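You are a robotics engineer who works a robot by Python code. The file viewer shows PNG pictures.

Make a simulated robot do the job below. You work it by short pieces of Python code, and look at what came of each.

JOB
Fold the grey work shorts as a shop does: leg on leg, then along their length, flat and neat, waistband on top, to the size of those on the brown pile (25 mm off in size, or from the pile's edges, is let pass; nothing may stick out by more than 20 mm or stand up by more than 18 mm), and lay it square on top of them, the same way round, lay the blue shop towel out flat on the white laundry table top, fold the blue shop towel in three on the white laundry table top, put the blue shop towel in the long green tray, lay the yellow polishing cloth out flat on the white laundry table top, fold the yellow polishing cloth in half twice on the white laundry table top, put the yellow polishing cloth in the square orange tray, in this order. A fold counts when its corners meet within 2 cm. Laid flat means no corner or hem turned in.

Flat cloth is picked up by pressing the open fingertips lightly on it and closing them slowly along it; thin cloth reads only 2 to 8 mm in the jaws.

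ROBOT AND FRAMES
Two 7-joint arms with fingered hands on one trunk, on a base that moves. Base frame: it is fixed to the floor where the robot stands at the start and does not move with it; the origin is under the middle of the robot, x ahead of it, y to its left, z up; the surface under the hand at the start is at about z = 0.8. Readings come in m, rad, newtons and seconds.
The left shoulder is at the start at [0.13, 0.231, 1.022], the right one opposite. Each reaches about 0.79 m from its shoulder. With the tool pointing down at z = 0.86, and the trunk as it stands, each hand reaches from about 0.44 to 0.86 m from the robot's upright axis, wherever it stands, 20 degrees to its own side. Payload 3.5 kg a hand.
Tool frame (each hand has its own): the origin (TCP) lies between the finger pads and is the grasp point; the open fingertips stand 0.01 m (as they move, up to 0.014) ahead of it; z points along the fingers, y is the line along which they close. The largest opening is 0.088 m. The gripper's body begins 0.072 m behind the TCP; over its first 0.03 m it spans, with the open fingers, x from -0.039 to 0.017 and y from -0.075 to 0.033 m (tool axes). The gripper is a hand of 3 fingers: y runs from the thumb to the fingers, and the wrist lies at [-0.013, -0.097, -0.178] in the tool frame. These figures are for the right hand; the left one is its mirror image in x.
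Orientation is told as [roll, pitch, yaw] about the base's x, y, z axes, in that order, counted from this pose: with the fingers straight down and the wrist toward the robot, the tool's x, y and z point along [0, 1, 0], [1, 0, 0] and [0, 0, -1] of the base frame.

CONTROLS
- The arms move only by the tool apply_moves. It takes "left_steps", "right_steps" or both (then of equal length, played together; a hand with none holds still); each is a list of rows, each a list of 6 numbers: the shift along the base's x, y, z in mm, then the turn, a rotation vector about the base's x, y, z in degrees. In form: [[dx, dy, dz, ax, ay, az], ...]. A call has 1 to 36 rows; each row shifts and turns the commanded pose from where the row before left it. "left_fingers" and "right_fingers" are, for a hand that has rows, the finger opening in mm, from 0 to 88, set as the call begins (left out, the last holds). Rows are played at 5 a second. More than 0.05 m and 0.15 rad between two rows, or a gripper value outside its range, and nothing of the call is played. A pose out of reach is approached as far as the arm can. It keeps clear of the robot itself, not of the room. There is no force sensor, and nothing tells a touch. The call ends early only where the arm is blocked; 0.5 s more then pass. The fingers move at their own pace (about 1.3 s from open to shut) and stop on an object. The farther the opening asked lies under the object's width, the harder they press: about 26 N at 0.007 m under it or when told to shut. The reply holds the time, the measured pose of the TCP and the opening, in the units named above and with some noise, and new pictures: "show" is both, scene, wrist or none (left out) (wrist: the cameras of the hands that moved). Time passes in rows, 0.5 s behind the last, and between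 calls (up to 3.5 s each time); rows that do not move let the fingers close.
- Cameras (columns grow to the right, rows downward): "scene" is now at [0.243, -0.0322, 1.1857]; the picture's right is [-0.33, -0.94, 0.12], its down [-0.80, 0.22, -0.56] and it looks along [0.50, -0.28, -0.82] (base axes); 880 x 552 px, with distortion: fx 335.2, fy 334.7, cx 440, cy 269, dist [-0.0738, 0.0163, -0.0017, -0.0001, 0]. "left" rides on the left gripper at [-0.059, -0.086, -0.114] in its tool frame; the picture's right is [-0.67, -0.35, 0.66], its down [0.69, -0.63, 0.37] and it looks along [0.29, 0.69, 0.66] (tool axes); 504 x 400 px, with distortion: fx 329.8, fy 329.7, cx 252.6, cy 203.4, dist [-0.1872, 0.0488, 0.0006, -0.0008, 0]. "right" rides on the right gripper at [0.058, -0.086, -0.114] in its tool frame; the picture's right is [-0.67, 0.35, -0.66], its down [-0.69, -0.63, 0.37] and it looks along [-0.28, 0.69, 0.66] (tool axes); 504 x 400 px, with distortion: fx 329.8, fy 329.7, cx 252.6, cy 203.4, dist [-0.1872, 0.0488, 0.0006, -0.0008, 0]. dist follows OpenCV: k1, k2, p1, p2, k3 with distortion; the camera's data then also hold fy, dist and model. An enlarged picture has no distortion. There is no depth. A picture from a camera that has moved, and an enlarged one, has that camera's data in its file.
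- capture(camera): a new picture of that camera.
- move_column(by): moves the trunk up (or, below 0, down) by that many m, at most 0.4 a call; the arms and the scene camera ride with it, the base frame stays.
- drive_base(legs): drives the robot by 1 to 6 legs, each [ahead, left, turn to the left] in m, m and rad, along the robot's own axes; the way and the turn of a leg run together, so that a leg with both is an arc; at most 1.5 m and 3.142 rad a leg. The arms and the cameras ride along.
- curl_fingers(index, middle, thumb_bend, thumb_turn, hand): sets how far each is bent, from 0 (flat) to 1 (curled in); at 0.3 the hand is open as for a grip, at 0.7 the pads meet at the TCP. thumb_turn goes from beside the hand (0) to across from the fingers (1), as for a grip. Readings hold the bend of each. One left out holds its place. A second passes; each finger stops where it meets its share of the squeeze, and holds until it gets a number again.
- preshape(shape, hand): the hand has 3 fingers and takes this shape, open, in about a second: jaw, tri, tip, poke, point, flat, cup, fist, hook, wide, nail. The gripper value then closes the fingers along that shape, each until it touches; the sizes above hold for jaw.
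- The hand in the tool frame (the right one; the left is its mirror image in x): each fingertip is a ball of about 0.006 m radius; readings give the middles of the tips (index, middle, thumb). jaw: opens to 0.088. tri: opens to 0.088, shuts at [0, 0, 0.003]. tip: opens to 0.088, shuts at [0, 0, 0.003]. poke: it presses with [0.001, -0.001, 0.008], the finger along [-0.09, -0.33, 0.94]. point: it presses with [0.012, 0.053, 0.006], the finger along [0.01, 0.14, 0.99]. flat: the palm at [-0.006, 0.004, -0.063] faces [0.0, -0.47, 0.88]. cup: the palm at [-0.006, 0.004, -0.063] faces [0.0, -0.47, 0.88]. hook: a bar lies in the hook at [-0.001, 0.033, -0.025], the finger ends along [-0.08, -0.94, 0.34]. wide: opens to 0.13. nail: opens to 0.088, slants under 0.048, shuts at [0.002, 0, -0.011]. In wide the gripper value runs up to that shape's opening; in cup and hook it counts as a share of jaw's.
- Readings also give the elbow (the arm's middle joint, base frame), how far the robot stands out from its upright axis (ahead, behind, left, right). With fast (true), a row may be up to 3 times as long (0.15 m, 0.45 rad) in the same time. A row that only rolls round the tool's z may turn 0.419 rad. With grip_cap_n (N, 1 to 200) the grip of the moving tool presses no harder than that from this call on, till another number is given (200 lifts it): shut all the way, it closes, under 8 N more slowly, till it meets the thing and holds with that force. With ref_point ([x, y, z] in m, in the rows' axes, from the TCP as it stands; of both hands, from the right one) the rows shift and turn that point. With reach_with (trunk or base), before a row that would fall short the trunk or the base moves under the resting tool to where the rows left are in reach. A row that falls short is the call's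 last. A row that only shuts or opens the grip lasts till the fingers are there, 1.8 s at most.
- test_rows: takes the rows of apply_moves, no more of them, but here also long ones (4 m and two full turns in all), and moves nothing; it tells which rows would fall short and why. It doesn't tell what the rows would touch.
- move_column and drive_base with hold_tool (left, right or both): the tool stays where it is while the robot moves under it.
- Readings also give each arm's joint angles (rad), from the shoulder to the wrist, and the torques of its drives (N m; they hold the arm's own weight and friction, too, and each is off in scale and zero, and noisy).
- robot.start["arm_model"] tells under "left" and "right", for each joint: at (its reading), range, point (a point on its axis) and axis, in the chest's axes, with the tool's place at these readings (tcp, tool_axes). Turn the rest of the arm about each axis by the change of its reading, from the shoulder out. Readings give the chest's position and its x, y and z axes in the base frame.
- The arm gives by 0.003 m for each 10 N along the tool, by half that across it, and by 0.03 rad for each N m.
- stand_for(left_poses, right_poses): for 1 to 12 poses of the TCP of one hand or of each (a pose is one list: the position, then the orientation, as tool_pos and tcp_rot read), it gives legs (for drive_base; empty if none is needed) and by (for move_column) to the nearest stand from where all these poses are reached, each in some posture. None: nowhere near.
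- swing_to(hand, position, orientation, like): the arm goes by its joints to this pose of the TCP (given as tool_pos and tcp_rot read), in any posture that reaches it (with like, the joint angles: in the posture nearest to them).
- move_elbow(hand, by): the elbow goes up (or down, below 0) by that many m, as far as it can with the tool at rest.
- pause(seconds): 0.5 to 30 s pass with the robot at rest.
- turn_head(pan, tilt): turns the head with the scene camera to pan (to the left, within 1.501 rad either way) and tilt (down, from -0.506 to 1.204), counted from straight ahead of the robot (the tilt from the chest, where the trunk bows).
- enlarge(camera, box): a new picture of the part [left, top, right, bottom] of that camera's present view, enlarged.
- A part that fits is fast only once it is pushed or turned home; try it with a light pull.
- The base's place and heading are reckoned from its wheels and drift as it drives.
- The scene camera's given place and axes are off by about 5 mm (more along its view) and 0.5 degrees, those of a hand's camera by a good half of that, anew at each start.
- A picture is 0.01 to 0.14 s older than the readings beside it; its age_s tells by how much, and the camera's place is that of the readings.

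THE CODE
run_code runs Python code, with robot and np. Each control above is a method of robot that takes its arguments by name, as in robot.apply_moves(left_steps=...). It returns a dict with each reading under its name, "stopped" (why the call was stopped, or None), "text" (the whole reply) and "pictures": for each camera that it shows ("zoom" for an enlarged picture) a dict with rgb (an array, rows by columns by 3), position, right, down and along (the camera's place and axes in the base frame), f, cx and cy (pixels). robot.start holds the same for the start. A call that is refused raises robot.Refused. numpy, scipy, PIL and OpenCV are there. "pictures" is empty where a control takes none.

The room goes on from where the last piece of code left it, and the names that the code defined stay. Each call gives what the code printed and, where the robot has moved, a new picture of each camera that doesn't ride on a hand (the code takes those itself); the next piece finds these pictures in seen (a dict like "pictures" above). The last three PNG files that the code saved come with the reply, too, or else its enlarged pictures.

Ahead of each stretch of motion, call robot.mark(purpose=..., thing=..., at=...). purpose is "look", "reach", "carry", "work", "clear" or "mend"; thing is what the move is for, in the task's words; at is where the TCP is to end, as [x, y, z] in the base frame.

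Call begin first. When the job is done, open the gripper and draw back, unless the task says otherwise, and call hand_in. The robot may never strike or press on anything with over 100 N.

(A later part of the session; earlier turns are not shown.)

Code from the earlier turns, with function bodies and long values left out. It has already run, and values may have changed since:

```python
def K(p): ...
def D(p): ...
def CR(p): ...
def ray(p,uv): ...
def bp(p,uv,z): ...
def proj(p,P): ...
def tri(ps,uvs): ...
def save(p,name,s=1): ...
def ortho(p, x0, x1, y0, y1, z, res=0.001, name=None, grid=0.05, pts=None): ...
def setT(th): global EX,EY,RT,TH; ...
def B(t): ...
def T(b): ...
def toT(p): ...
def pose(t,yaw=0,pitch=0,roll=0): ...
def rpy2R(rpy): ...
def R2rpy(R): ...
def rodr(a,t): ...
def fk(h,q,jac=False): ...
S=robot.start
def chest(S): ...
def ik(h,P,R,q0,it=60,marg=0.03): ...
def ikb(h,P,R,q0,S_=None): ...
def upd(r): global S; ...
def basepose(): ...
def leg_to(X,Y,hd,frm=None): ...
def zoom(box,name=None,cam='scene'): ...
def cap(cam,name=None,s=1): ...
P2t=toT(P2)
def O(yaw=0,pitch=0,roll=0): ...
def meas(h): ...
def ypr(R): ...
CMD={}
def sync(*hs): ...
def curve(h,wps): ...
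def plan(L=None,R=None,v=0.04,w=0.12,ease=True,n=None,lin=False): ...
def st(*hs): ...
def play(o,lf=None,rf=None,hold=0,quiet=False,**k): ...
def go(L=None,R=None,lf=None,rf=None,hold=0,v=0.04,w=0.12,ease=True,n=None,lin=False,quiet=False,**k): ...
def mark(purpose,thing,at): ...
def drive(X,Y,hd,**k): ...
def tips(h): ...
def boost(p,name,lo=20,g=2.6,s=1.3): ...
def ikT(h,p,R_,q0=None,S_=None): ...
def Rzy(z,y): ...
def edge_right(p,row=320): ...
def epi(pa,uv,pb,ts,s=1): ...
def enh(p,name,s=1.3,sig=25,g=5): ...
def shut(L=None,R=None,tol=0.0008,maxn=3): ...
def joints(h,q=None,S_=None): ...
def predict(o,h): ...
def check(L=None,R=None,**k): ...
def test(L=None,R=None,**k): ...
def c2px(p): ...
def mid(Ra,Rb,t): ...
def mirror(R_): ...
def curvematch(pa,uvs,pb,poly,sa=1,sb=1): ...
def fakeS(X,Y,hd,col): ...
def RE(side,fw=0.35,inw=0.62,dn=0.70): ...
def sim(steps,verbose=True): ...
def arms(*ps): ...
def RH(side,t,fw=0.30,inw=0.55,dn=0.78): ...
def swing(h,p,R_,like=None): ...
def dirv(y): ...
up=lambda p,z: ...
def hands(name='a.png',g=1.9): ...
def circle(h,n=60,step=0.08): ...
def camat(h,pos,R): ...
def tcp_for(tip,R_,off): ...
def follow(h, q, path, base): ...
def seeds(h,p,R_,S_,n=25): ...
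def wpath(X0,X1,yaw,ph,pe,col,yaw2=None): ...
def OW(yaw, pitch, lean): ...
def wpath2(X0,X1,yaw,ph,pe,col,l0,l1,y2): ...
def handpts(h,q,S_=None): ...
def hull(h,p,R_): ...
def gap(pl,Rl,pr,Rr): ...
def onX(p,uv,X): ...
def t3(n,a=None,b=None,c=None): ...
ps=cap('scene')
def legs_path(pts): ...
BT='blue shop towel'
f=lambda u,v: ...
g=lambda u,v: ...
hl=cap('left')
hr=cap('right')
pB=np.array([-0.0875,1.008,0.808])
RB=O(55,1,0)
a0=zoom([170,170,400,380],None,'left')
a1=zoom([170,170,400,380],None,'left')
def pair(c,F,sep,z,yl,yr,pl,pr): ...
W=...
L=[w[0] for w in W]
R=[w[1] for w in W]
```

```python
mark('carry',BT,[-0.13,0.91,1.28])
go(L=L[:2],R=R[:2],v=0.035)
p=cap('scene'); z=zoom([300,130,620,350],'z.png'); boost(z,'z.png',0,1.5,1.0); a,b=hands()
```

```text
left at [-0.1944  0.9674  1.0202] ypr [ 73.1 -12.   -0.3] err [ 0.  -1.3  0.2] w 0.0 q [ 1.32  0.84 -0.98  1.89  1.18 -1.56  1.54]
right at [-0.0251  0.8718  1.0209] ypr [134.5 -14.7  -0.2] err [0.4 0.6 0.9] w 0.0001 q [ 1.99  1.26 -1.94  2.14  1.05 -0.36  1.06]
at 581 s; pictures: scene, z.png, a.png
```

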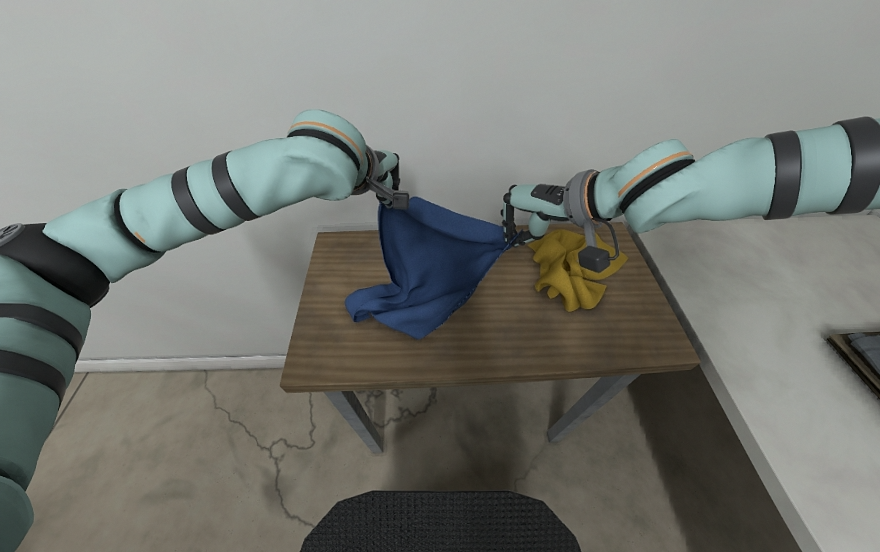

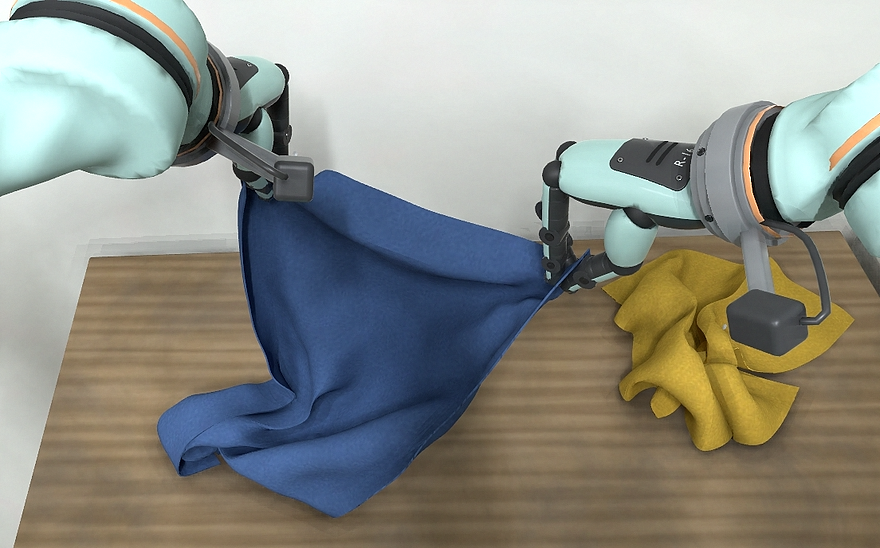

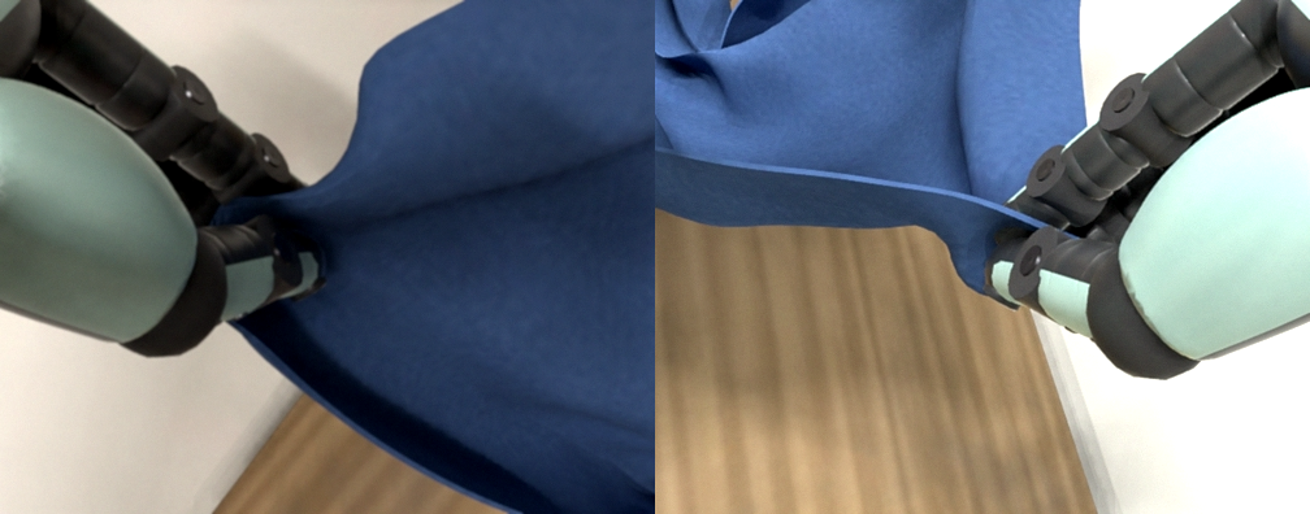

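```python
W=[pair((-0.125,0.91),64,0.198,1.15,13,75,-20,-20),pair((-0.13,0.905),66,0.20,1.25,13,75,-25,-25)]
L=[w[0] for w in W]; R=[w[1] for w in W]
if check(L,R,v=0.03):
    go(L=L,R=R,v=0.03,hold=3)
p=cap('scene'); z=zoom([250,0,650,380],'z.png'); boost(z,'z.png',0,1.5,1.0)
```

```text
left model ok True min elbow [-0.511  0.749  1.127] min wrist z 1.138 q_end [ 1.7   0.99 -0.82  1.92  1.53 -1.86  1.68]
right model ok True min elbow [0.292 0.631 1.292] min wrist z 1.133 q_end [ 2.36  1.4  -1.79  1.96  2.37 -0.57  0.09]
9 rows: every row is in reach
left at [-0.2218  0.9467  1.2489] ypr [ 79.3 -25.2   0.1] err [-0.4  1.  -1.1] w 0.0 q [ 1.71  1.   -0.82  1.93  1.53 -1.86  1.69]
right at [-0.0414  0.8636  1.2503] ypr [141.  -24.9  -0.1] err [-2.7 -0.8  0.3] w 0.0001 q [ 2.34  1.4  -1.74  1.96  2.33 -0.59  0.14]
at 584 s; pictures: scene, z.png
```

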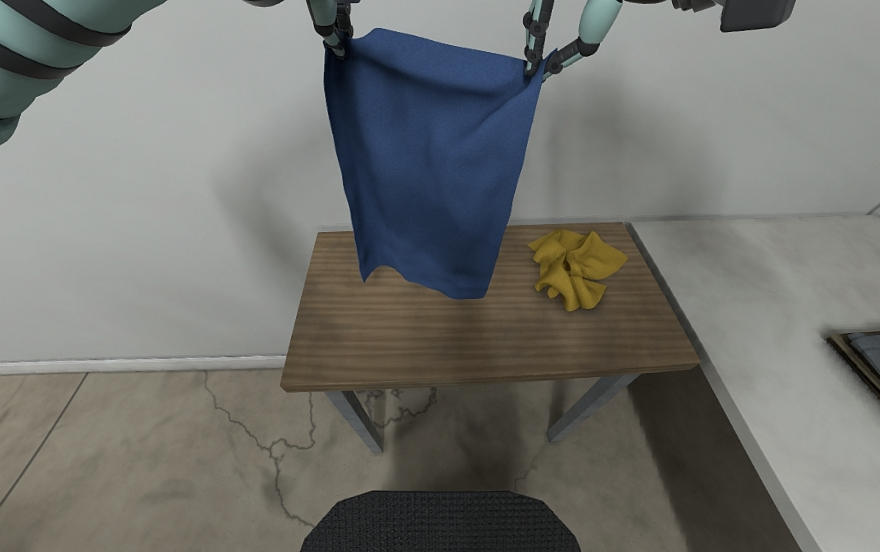

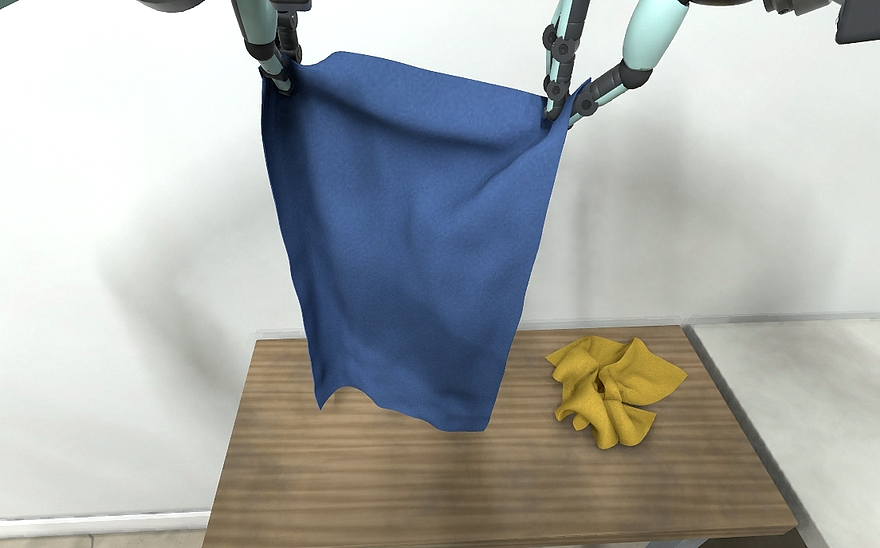

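```python
hl=cap('left'); hr=cap('right'); boost({'rgb':np.hstack([hl['rgb'],hr['rgb']])},'a.png',0,1.6,1.6)
def onplane(p,uv,p0,n):
    d=ray(p,uv); d=np.array(d).ravel(); t=np.dot(p0-p['position'],n)/np.dot(d,n); return p['position']+t*d
c0=(meas('left')[0]+meas('right')[0])/2
for uv in [(321,410),(335,390),(355,388),(380,405),(420,420),(445,431),(487,431)]: print(uv,onplane(z,uv,c0,dirv(66)).round(3))
print(tips('left'),tips('right'))
```

```text
(321, 410) [-0.278  0.97   0.8  ]
(335, 390) [-0.246  0.956  0.863]
(355, 388) [-0.216  0.942  0.881]
(380, 405) [-0.183  0.928  0.859]
(420, 420) [-0.129  0.904  0.852]
(445, 431) [-0.096  0.889  0.844]
(487, 431) [-0.044  0.866  0.872]
[[-0.2177  0.9469  1.2467]
 [-0.2313  0.9492  1.2456]
 [-0.2238  0.9396  1.2434]] [[-0.0409  0.8573  1.2468]
 [-0.0332  0.8678  1.2471]
 [-0.0331  0.8566  1.2445]]
at 585 s; pictures: a.png
```

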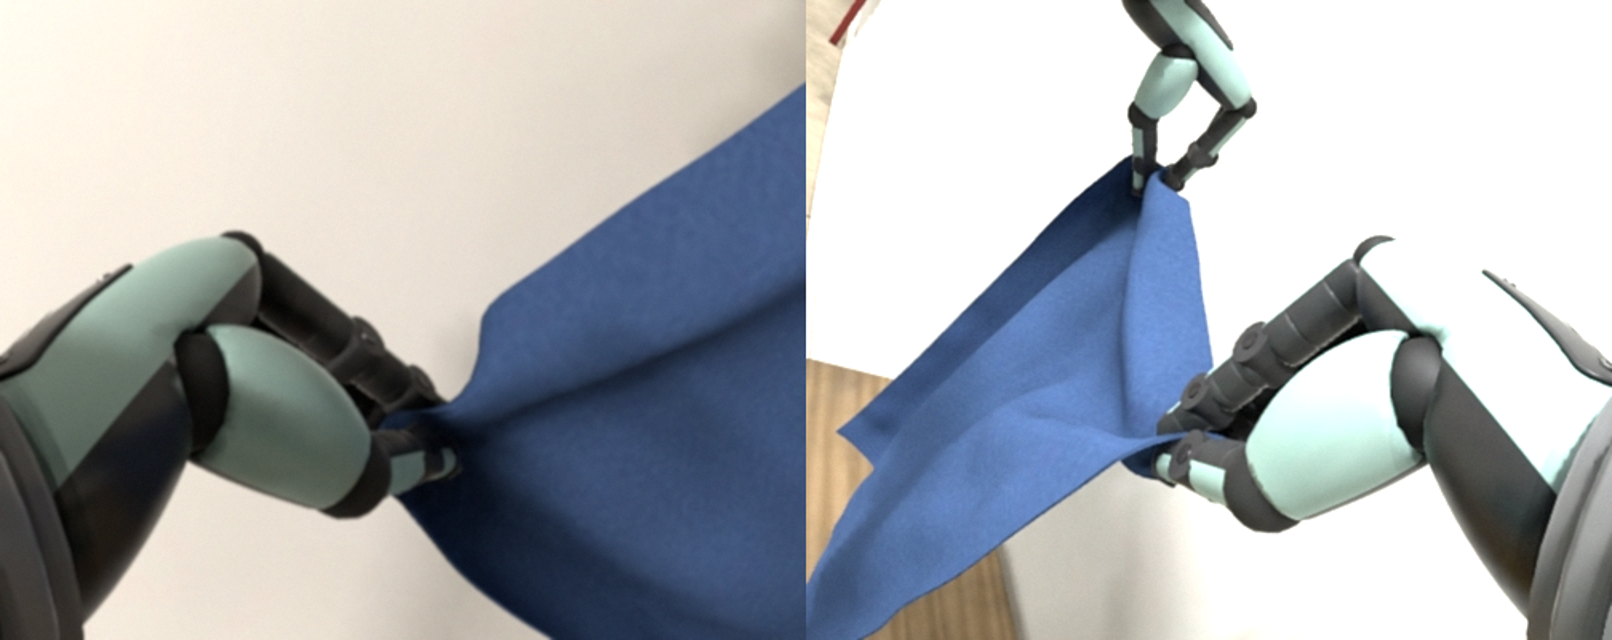

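```python
X,e=tri([hr,z],[((838-806.4)/1.6,431/1.6),(321,410)]); print(X,e)
P=np.array([bp(z,uv,X[2]) for uv in [(321,410),(326,398),(335,390),(345,386),(357,388),(368,396),(380,405),(400,411),(420,420),(433,427),(445,431),(465,432),(484,431),(488,428)]]); print(P.round(3)); print(np.linalg.norm(np.diff(P,axis=0),axis=1).sum())
z2=zoom([345,240,505,320],'z.png'); boost(z2,'z.png',0,1.8,1.0)
```

```text
[-0.2643  0.9189  0.8744] [4.018051881005719, 4.133564337235145]
[[-0.261  0.913  0.874]
 [-0.255  0.933  0.874]
 [-0.244  0.947  0.874]
 [-0.231  0.953  0.874]
 [-0.214  0.948  0.874]
 [-0.198  0.933  0.874]
 [-0.182  0.916  0.874]
 [-0.155  0.904  0.874]
 [-0.13   0.888  0.874]
 [-0.114  0.875  0.874]
 [-0.099  0.868  0.874]
 [-0.073  0.865  0.874]
 [-0.049  0.865  0.874]
 [-0.043  0.869  0.874]]
0.27017743286953366
at 585 s; pictures: z.png
```

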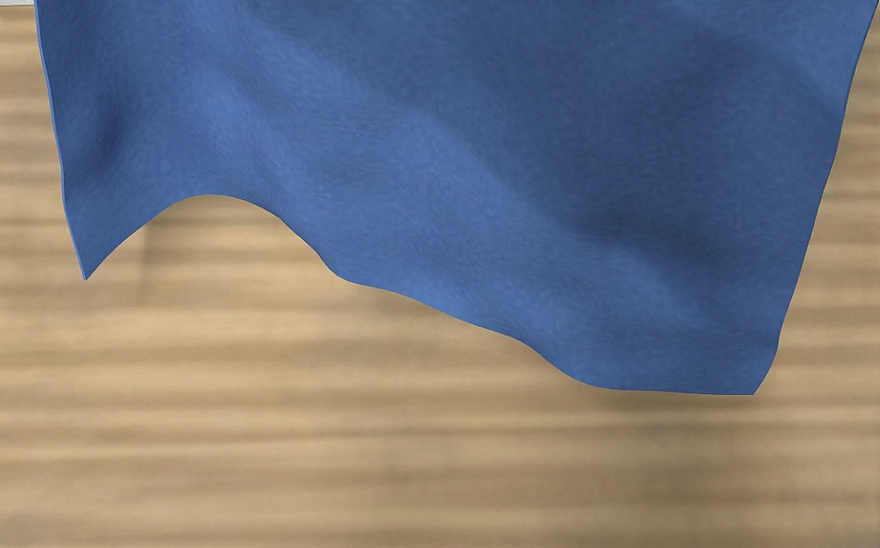

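```python
cands=[]
for k,v in list(globals().items()):
    if isinstance(v,dict) and 'rgb' in v and 'position' in v:
        try:
            uv=proj(v,np.array([[0.64,0.12,0.8],[0.363,0.12,0.8]])); h,w=v['rgb'].shape[:2]
            ok=((uv[:,0]>0)&(uv[:,0]<w)&(uv[:,1]>0)&(uv[:,1]<h)).all() and np.dot(np.array([0.5,0.12,0.8])-v['position'],v['along'])>0
            if ok: cands.append(k); print(k,np.round(v['position'],3),v['rgb'].shape)
        except Exception as e: pass
```

```text
P0 [ 0.243 -0.032  1.186] (552, 880, 3)
P1 [0.251 0.041 1.203] (552, 880, 3)
P0t [0.145 0.198 1.186] (552, 880, 3)
P2t [0.175 0.154 1.214] (552, 880, 3)
P7 [0.177 0.47  1.199] (552, 880, 3)
ps [0.352 0.462 1.204] (552, 880, 3)
at 585 s; pictures: none, as the robot has not moved
```

```python
ortho(P2t,0.3,1.0,-0.45,0.6,0.80,0.001,'o.png'); ortho(ps,0.3,1.0,-0.45,0.6,0.80,0.001,'o2.png'); save(P2t,'s.png')
```

```text
at 585 s; pictures: o.png, o2.png, s.png
```

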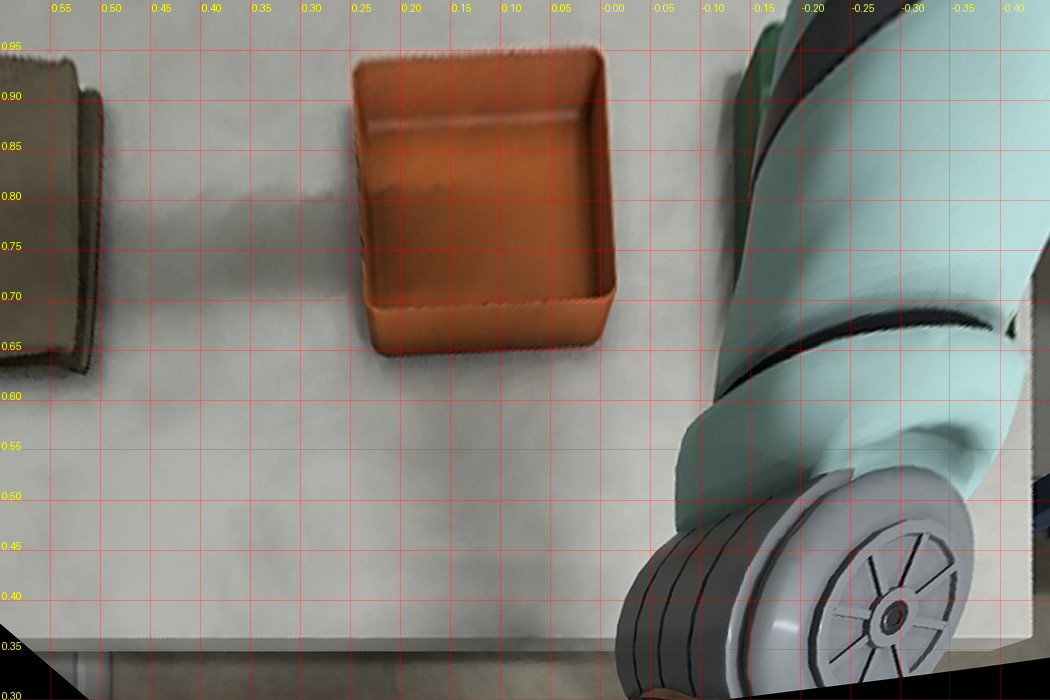

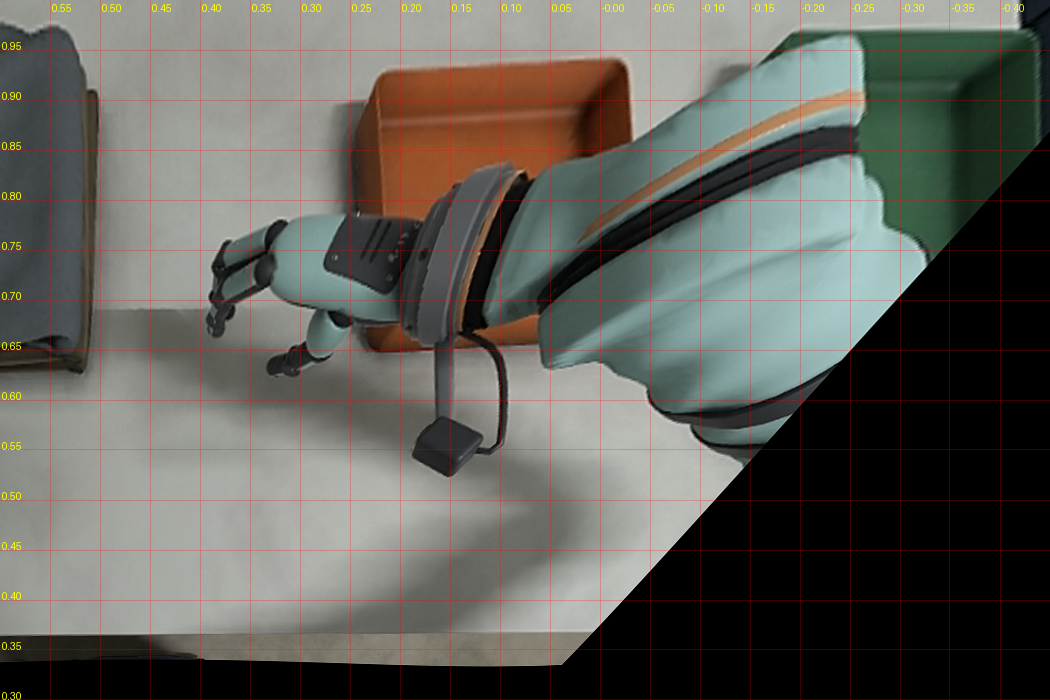

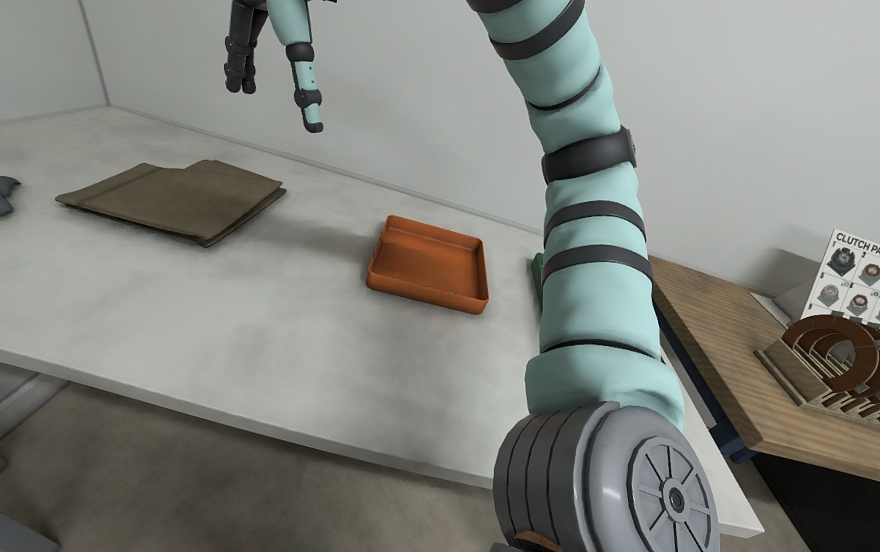

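```python
def carry_pose(h,base):
    b0=basepose(); Rz=rodr([0,0,1],np.radians(base[2]-b0[2]))
    return np.array([base[0],base[1],0])+Rz@(CMD[h][0]-[b0[0],b0[1],0]),Rz@CMD[h][1]
col=-0.1-S['trunk travel left (down, up)'][0]; print(col)
out=[]
for X in [-0.10,-0.05,0.0]:
  for Y in [0.22,0.30,0.38]:
    for hd in [-30,-15,0]:
      for c in [0.05,0.138]:
        base=(X,Y,hd); r={}
        for h,x,ys,ps_ in (('left',0.605,(-45,-55,-62),(-25,-20,-15)),('right',0.40,(45,30,15),(-20,-12,-5))):
            path=[(*carry_pose(h,base),col),(np.array([x,0.47,1.22]),O(ys[0],ps_[0],0),c),(np.array([x,0.25,1.02]),O(ys[1],ps_[1],0),c),(np.array([x,0.02,0.812]),O(ys[2],ps_[2],0),c)]
            r[h]=follow(h,np.array(S[h+'_joint angles']),path,base)[0]
        if r['left'] and r['right']:
            print(base,c,[(np.round(r[h][:2],2)) for h in r],'q4',[np.round([q[3] for q in r[h][3]],2) for h in r])
```

```text
0.13799999999999998
(-0.1, 0.22, -15) 0.05 [array([0.61, 0.96]), array([0.03, 1.19])] q4 [array([1.04, 1.48, 0.8 ]), array([0.36, 1.78, 2.02])]
(-0.1, 0.3, -30) 0.05 [array([0.42, 0.96]), array([0.03, 1.21])] q4 [array([1.31, 1.69, 1.02]), array([0.41, 1.64, 1.69])]
(-0.1, 0.38, -30) 0.05 [array([0.33, 0.98]), array([0.03, 1.2 ])] q4 [array([1.45, 1.6 , 0.36]), array([0.94, 1.72, 1.6 ])]
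(-0.05, 0.22, -30) 0.138 [array([0.03, 1.08]), array([0.03, 1.24])] q4 [array([1.57, 1.85, 1.13]), array([0.68, 1.63, 1.62])]
(-0.05, 0.22, -15) 0.05 [array([0.55, 0.93]), array([0.03, 1.2 ])] q4 [array([1.3 , 1.73, 1.17]), array([0.85, 1.97, 2.22])]
(-0.05, 0.22, 0) 0.05 [array([0.31, 0.97]), array([0.03, 1.2 ])] q4 [array([1.09, 1.43, 0.41]), array([1.23, 2.22, 2.44])]
(-0.05, 0.3, -30) 0.05 [array([0.2 , 0.96]), array([0.07, 1.17])] q4 [array([1.56, 1.92, 1.31]), array([0.92, 1.86, 1.93])]
(-0.05, 0.3, -30) 0.138 [array([0.24, 1.03]), array([0.03, 1.24])] q4 [array([1.71, 1.8 , 0.74]), array([1.14, 1.77, 1.59])]
(-0.05, 0.3, -15) 0.05 [array([0.58, 0.96]), array([0.03, 1.18])] q4 [array([1.45, 1.67, 0.76]), array([1.27, 2.13, 2.19])]
(-0.05, 0.38, -30) 0.05 [array([0.53, 0.96]), array([0.03, 1.21])] q4 [array([1.63, 1.82, 0.91]), array([1.24, 1.94, 1.82])]
(0.0, 0.22, -30) 0.05 [array([0.03, 0.99]), array([0.03, 1.19])] q4 [array([1.58, 2.16, 1.77]), array([0.74, 1.91, 2.15])]
(0.0, 0.22, -30) 0.138 [array([0.09, 1.05]), array([0.06, 1.2 ])] q4 [array([1.77, 2.07, 1.39]), array([1.04, 1.87, 1.85])]
(0.0, 0.22, -15) 0.05 [array([0.42, 0.93]), array([0.03, 1.2 ])] q4 [array([1.5 , 1.95, 1.43]), array([1.09, 2.14, 2.4 ])]
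(0.0, 0.22, -15) 0.138 [array([0.52, 1.  ]), array([0.05, 1.22])] q4 [array([1.62, 1.82, 0.96]), array([1.29, 2.09, 2.09])]
(0.0, 0.3, -30) 0.05 [array([0.2 , 0.96]), array([0.03, 1.18])] q4 [array([1.75, 2.12, 1.53]), array([1.2 , 2.06, 2.13])]
(0.0, 0.3, -30) 0.138 [array([0.29, 1.03]), array([0.03, 1.25])] q4 [array([1.92, 2.01, 1.09]), array([1.39, 1.99, 1.8 ])]
(0.0, 0.3, -15) 0.05 [array([0.56, 0.94]), array([0.03, 1.18])] q4 [array([1.65, 1.89, 1.11]), array([1.44, 2.3 , 2.37])]
(0.0, 0.38, -30) 0.05 [array([0.41, 0.95]), array([0.03, 1.17])] q4 [array([1.83, 2.02, 1.19]), array([1.46, 2.15, 2.03])]
(0.0, 0.38, -30) 0.138 [array([0.41, 1.02]), array([0.03, 1.24])] q4 [array([1.98, 1.89, 0.49]), array([1.63, 2.05, 1.69])]
(0.0, 0.38, -15) 0.05 [array([0.34, 0.97]), array([0.03, 1.17])] q4 [array([1.71, 1.75, 0.48]), array([1.69, 2.39, 2.25])]
at 585 s; pictures: none, as the robot has not moved
```

```python
def fol2(base,c,paths,q0=None,verbose=True):
    qs={}
    for h,path in paths.items():
        q=np.array(S[h+'_joint angles']) if q0 is None else q0[h]
        r,n=follow(h,q,[(p_,R_,c) for p_,R_ in path],base)
        if r is None: print(h,'fails after',n); qs[h]=q; continue
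        qs[h]=r[3][-1]
        if verbose:
            print(h,'margin %.2f elbow z %.3f'%r[:2]); 
            for q_ in r[3]: print('    ',q_.round(2),'elbow',joints(h,q_,fakeS(*base,c))[3].round(2),'wrist',joints(h,q_,fakeS(*base,c))[5].round(2))
    return qs
b1=(-0.09,0.43,-22)
xl,xr=0.603,0.402
q=fol2(b1,col,{'left':[carry_pose('left',b1),(np.array([xl,0.48,1.22]),O(-50,-25,0)),(np.array([xl,0.24,1.0]),O(-60,-20,0))],
 'right':[carry_pose('right',b1),(np.array([xr,0.48,1.22]),O(25,-20,0)),(np.array([xr,0.24,1.0]),O(15,-12,0))]})
b2=(-0.01,0.27,-22)
q=fol2(b2,col,{'left':[(np.array([xl+0.08,0.08,1.0]),O(-60,-20,0)),(np.array([xl,0.16,1.0]),O(-60,-20,0)),(np.array([xl,0.03,0.812]),O(-65,-15,0))],
 'right':[(np.array([xr+0.08,0.08,1.0]),O(15,-12,0)),(np.array([xr,0.16,1.0]),O(15,-12,0)),(np.array([xr,0.03,0.812]),O(10,-5,0))]},q)
print(carry_pose('left',b1)[0],carry_pose('right',b1)[0], gap(np.array([xl,0.03,0.812]),O(-65,-15,0),np.array([xr,0.03,0.812]),O(10,-5,0)))
```

```text
left margin 0.62 elbow z 1.084
     [ 1.26  1.24 -0.42  1.45  1.87 -1.3   0.33] elbow [0.33 0.77 1.18] wrist [0.51 0.61 1.34]
     [ 1.27  0.58 -0.69  1.07  1.42 -0.94  0.12] elbow [0.35 0.59 1.08] wrist [0.54 0.38 1.13]
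right fails after 1
left margin 0.74 elbow z 1.006
     [ 1.02  0.89 -0.65  1.7   1.33 -1.02  0.49] elbow [0.42 0.55 1.06] wrist [0.54 0.3  1.13]
     [ 1.09  0.34 -0.85  0.93  1.23 -0.65 -0.01] elbow [0.39 0.39 1.01] wrist [0.56 0.16 0.96]
right margin 0.33 elbow z 1.172
     [ 2.09  0.71 -1.83  2.19  0.97 -1.03  2.05] elbow [ 0.2  -0.12  1.3 ] wrist [0.28 0.11 1.15]
     [ 1.62  0.8  -2.01  1.95  0.49 -0.82  1.98] elbow [ 0.18 -0.19  1.17] wrist [ 0.29 -0.    0.98]
[0.456  0.3187 1.25  ] [0.3217 0.1704 1.25  ] 0.05879881300275384
at 585 s; pictures: none, as the robot has not moved
```

```python
for b1 in [(-0.09,0.44,-8),(-0.06,0.44,-12)]:
    print(b1)
    q=fol2(b1,col,{'left':[carry_pose('left',b1),(np.array([xl,0.47,1.21]),O(-50,-25,0)),(np.array([xl,0.24,1.0]),O(-60,-20,0))],
     'right':[carry_pose('right',b1),(np.array([xr,0.47,1.21]),O(30,-15,0)),(np.array([xr,0.24,1.0]),O(15,-12,0))]})
b2=(0.0,0.2,-12)
q=fol2(b2,col,{'left':[(np.array([xl+0.06,0.0,1.0]),O(-60,-20,0)),(np.array([xl,0.16,1.0]),O(-60,-20,0)),(np.array([xl,0.03,0.812]),O(-65,-15,0))],
 'right':[(np.array([xr+0.06,0.0,1.0]),O(15,-12,0)),(np.array([xr,0.16,1.0]),O(15,-12,0)),(np.array([xr,0.03,0.812]),O(10,-5,0))]},q)
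```

```text
(-0.09, 0.44, -8)
left fails after 1
right margin 0.21 elbow z 1.338
     [ 2.71  0.65 -2.08  1.72  1.98 -0.5   1.11] elbow [0.11 0.18 1.44] wrist [0.29 0.39 1.36]
     [ 2.25  1.08 -2.29  2.14  0.7  -0.63  2.01] elbow [0.14 0.02 1.34] wrist [0.28 0.19 1.15]
(-0.06, 0.44, -12)
left margin 0.71 elbow z 1.097
     [ 1.41  0.97 -0.54  1.43  1.76 -1.28  0.39] elbow [0.34 0.77 1.17] wrist [0.51 0.6  1.33]
     [ 1.41  0.31 -0.76  0.89  1.42 -0.9   0.05] elbow [0.34 0.59 1.1 ] wrist [0.54 0.38 1.13]
right margin 0.15 elbow z 1.342
     [ 2.77  0.62 -2.05  1.77  1.97 -0.47  1.15] elbow [0.11 0.18 1.45] wrist [0.29 0.39 1.36]
     [ 2.26  1.04 -2.26  2.19  0.68 -0.67  2.06] elbow [0.15 0.02 1.34] wrist [0.28 0.19 1.15]
left margin 0.69 elbow z 1.001
     [ 1.07  0.82 -0.68  1.66  1.47 -1.01  0.3 ] elbow [0.38 0.53 1.06] wrist [0.54 0.3  1.13]
     [ 1.09  0.29 -0.86  0.96  1.35 -0.7  -0.17] elbow [0.37 0.38 1.  ] wrist [0.56 0.16 0.96]
right margin 0.23 elbow z 1.212
     [ 2.34  0.58 -2.    2.26  1.01 -1.11  2.48] elbow [ 0.26 -0.09  1.36] wrist [0.28 0.11 1.15]
     [ 1.82  0.67 -2.28  2.12  0.47 -1.1   2.56] elbow [ 0.29 -0.17  1.21] wrist [ 0.29 -0.    0.98]
at 585 s; pictures: none, as the robot has not moved
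```

```python
W=pair((-0.125,0.905),50,0.202,1.285,18,85,-25,-22)
mark('carry',BT,[0.5,0.47,1.22])
if check([W[0]],[W[1]],n=10):
    go(L=[W[0]],R=[W[1]],n=10)
    r=drive(-0.05,0.43,-13); print(r.get('stopped')); st()
p=cap('scene','s.png')
```

```text
left model ok True min elbow [-0.508  0.745  1.246] min wrist z 1.344 q_end [ 1.71  0.92 -0.73  1.71  1.54 -1.68  1.31]
right model ok True min elbow [0.3   0.57  1.349] min wrist z 1.344 q_end [ 2.54  1.38 -1.83  1.97  2.27 -0.71  0.43]
10 rows: every row is in reach
left at [-0.2016  0.9698  1.2836] ypr [ 68.  -24.9  -0.1] err [ 0.8 -0.1 -1.4] w 0.0 q [ 1.72  0.93 -0.73  1.72  1.55 -1.69  1.32]
right at [-0.0491  0.8402  1.286 ] ypr [135.  -22.1   0.1] err [-1.5  0.1  1. ] w 0.0001 q [ 2.54  1.38 -1.81  1.98  2.26 -0.72  0.45]
base [ -0.045   0.436 -10.048]
None
left at [0.5311 0.4176 1.2846] ypr [-28. -25.   0.] err [0. 0. 0.] w 0.0 q [ 1.72  0.93 -0.73  1.73  1.55 -1.69  1.32]
right at [0.3854 0.2805 1.2856] ypr [ 38.9 -22.2   0.1] err [0. 0. 0.] w 0.0001 q [ 2.54  1.38 -1.81  1.98  2.26 -0.72  0.45]
at 592 s; pictures: scene, s.png
```

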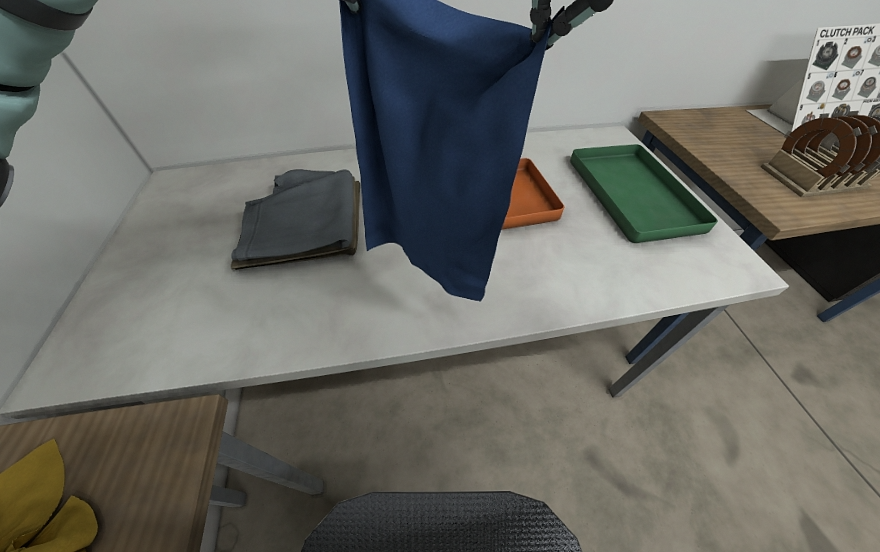

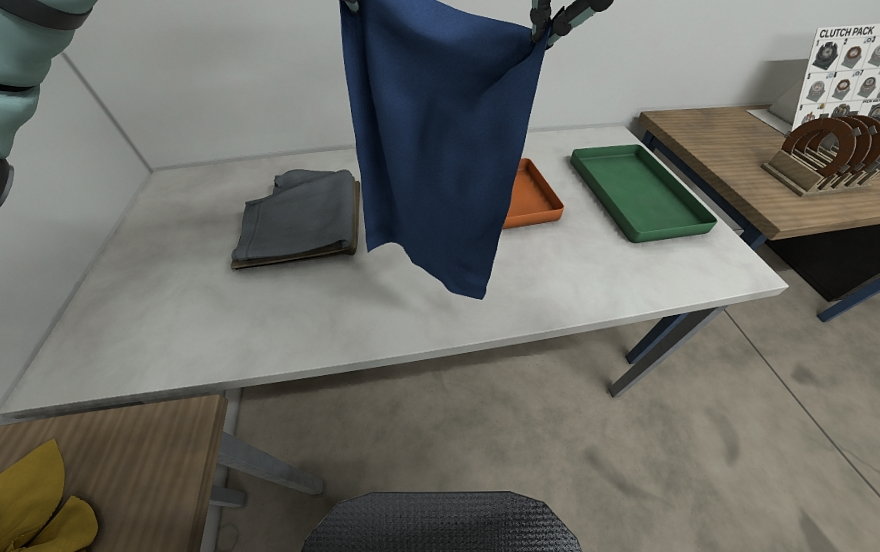

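```python
pT=p
ortho(p,0.3,1.0,-0.5,0.9,0.80,0.0011,'o.png')
for uv in [(300,372),(500,342),(700,304),(786,287)]: print(uv,bp(p,uv,0.80).round(4))
z=zoom([430,120,800,350],'z.png')
```

```text
(300, 372) [0.3611 0.6125 0.8   ]
(500, 342) [0.3587 0.2499 0.8   ]
(700, 304) [ 0.3632 -0.1872  0.8   ]
(786, 287) [ 0.3651 -0.4176  0.8   ]
at 594 s; pictures: o.png, z.png
```

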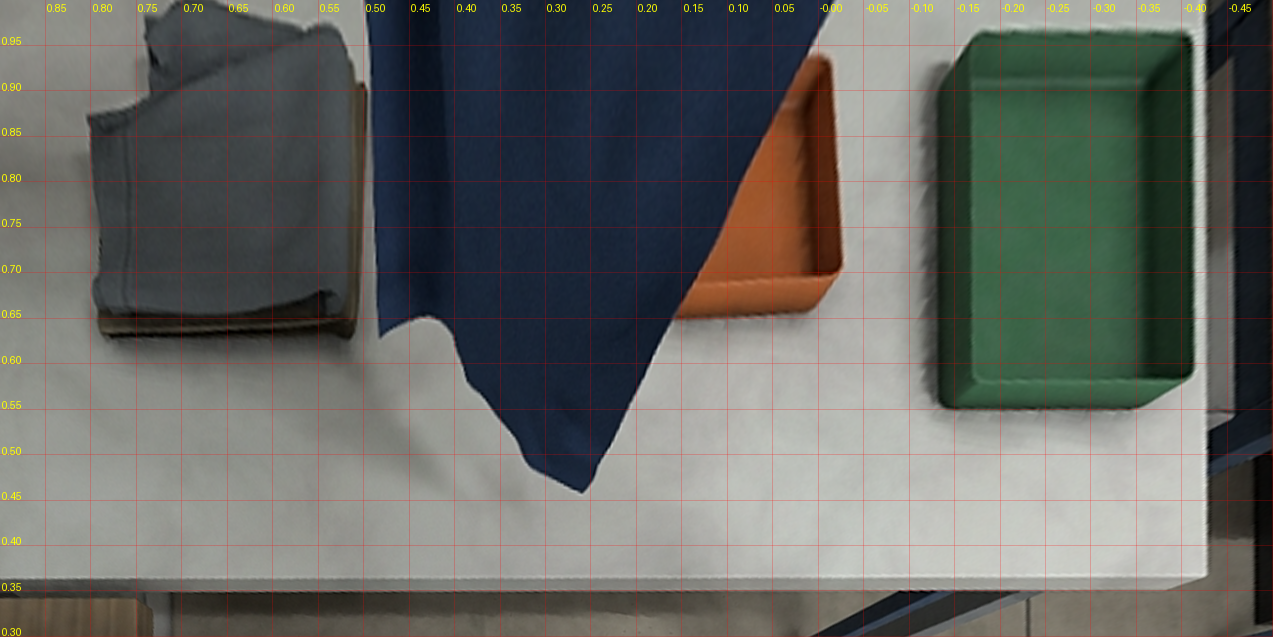

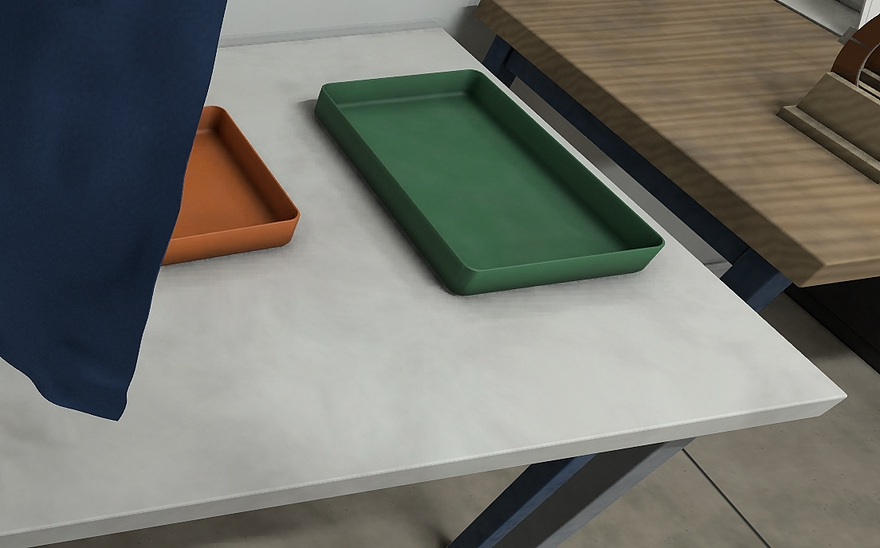

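```python
xl,xr=0.607,0.405
L=[(np.array([xl,0.42,1.215]),O(-52,-25,0))]; R=[(np.array([xr,0.42,1.215]),O(22,-17,0))]
mark('work',BT,[0.5,0.0,0.812])
if check(L,R,n=10):
    go(L=L,R=R,n=10,hold=2)
p=cap('scene'); z=zoom([280,0,680,330],'z.png'); boost(z,'z.png',0,1.4,1.0)
hl=cap('left'); hr=cap('right'); boost({'rgb':np.hstack([hl['rgb'],hr['rgb']])},'a.png',0,1.4,1.5)
```

```text
left model ok True min elbow [0.354 0.731 1.176] min wrist z 1.309 q_end [ 1.47  0.8  -0.56  1.36  1.69 -1.3   0.39]
right model ok True min elbow [ 0.063 -0.023  1.378] min wrist z 1.324 q_end [ 2.78  0.77 -2.07  1.94  1.7  -0.61  1.53]
10 rows: every row is in reach
left at [0.607  0.4181 1.2149] ypr [-51.7 -25.   -0.2] err [ 0.  -1.9 -0.1] w 0.0 q [ 1.48  0.81 -0.56  1.38  1.69 -1.31  0.42]
right at [0.4063 0.4171 1.2171] ypr [ 22.3 -16.8   0. ] err [ 1.3 -2.9  2.1] w 0.0001 q [ 2.68  0.83 -1.92  1.95  1.7  -0.76  1.54]
at 598 s; pictures: scene, z.png, a.png
```

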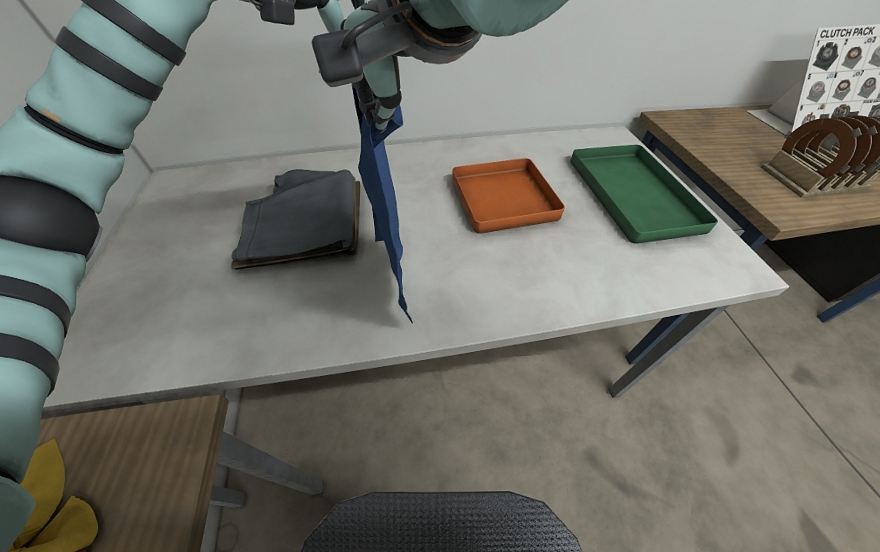

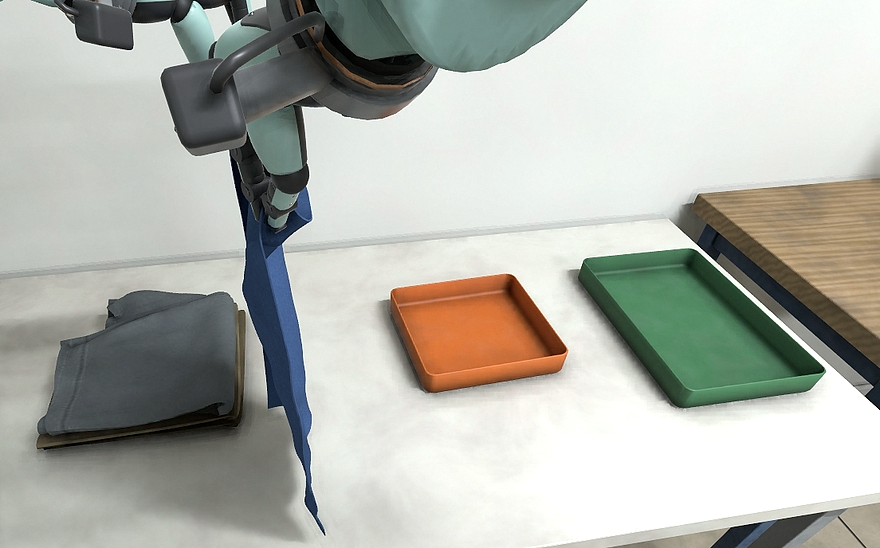

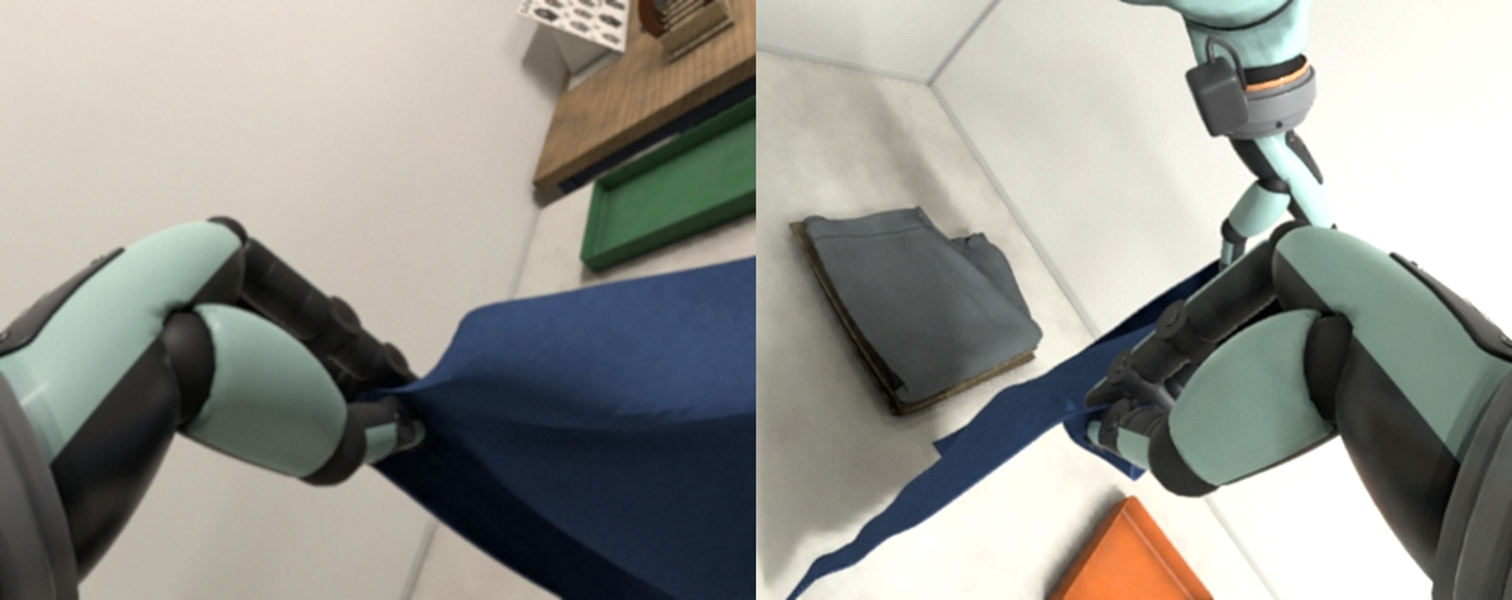

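```python
f=lambda u,v:((u-756)/1.5,v/1.5)
print(tri([z,hr],[(268,407),f(933,442)])); print(tri([z,hr],[(325,535),f(786,603)]))
for zz in [0.82,0.83,0.84]: print(zz,bp(z,(268,407),zz).round(3),bp(z,(325,535),zz).round(3))
print(tips('left'),tips('right'))
```

```text
(array([0.6409, 0.4628, 0.8174]), [2.0783453423888343, 1.7310316521224156])
(array([0.4356, 0.4077, 0.7844]), [1.1618233462051932, 1.1116738565792168])
0.82 [0.638 0.465 0.82 ] [0.414 0.409 0.82 ]
0.83 [0.628 0.464 0.83 ] [0.408 0.409 0.83 ]
0.84 [0.618 0.463 0.84 ] [0.402 0.409 0.84 ]
[[0.6026 0.4149 1.2133]
 [0.6159 0.4231 1.2108]
 [0.6033 0.4249 1.2092]] [[0.4002 0.4195 1.2143]
 [0.4057 0.4078 1.2144]
 [0.3978 0.4138 1.2131]]
at 598 s; pictures: none, as the robot has not moved
```

```python
xl,xr=0.599,0.397
L=[(np.array([xl+0.002,0.385,1.20]),O(-53,-25,0)),(np.array([xl,0.32,1.15]),O(-55,-24,0)),(np.array([xl,0.255,1.095]),O(-57,-23,0))]
R=[(np.array([xr+0.002,0.385,1.20]),O(21,-17,0)),(np.array([xr,0.32,1.15]),O(20,-16,0)),(np.array([xr,0.255,1.095]),O(18,-15,0))]
if check(L,R,v=0.025):
    go(L=L,R=R,v=0.025)
p=cap('scene'); z=zoom([330,170,560,350],'z.png'); boost(z,'z.png',0,1.3,1.0)
```

```text
left model ok True min elbow [0.358 0.612 1.131] min wrist z 1.193 q_end [ 1.48  0.39 -0.72  1.09  1.39 -1.04  0.31]
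right model ok True min elbow [ 0.112 -0.007  1.366] min wrist z 1.208 q_end [ 2.4   1.24 -2.11  2.29  1.1  -0.71  1.69]
10 rows: every row is in reach
left at [0.5991 0.2563 1.0945] ypr [-56.9 -23.    0.2] err [ 0.1  1.3 -0.5] w 0.0 q [ 1.47  0.41 -0.72  1.14  1.37 -1.05  0.34]
right at [0.3953 0.2523 1.0958] ypr [ 18.2 -14.5  -0.2] err [-1.7 -2.7  0.8] w 0.0001 q [ 2.41  1.25 -2.12  2.3   1.13 -0.72  1.67]
at 602 s; pictures: scene, z.png
```

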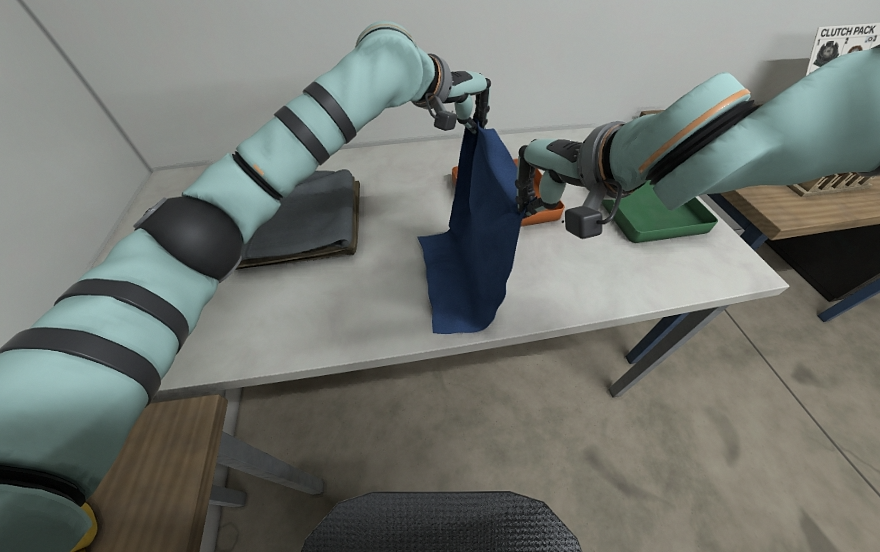

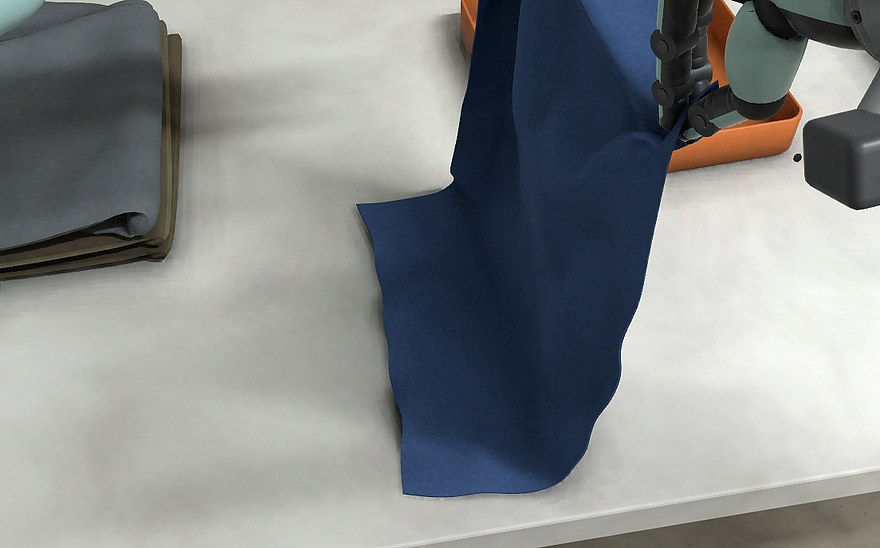

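```python
for uv in [(357,204),(378,280),(390,370),(403,494),(470,494),(540,490),(445,190)]: print(uv,bp(z,uv,0.803).round(4))
hr=cap('right'); boost(hr,'a.png',0,1.3,1.6)
```

```text
(357, 204) [0.6547 0.3642 0.803 ]
(378, 280) [0.5741 0.3593 0.803 ]
(390, 370) [0.4926 0.3629 0.803 ]
(403, 494) [0.3976 0.3692 0.803 ]
(470, 494) [0.3904 0.3282 0.803 ]
(540, 490) [0.3856 0.2846 0.803 ]
(445, 190) [0.6582 0.2935 0.803 ]
at 602 s; pictures: a.png
```

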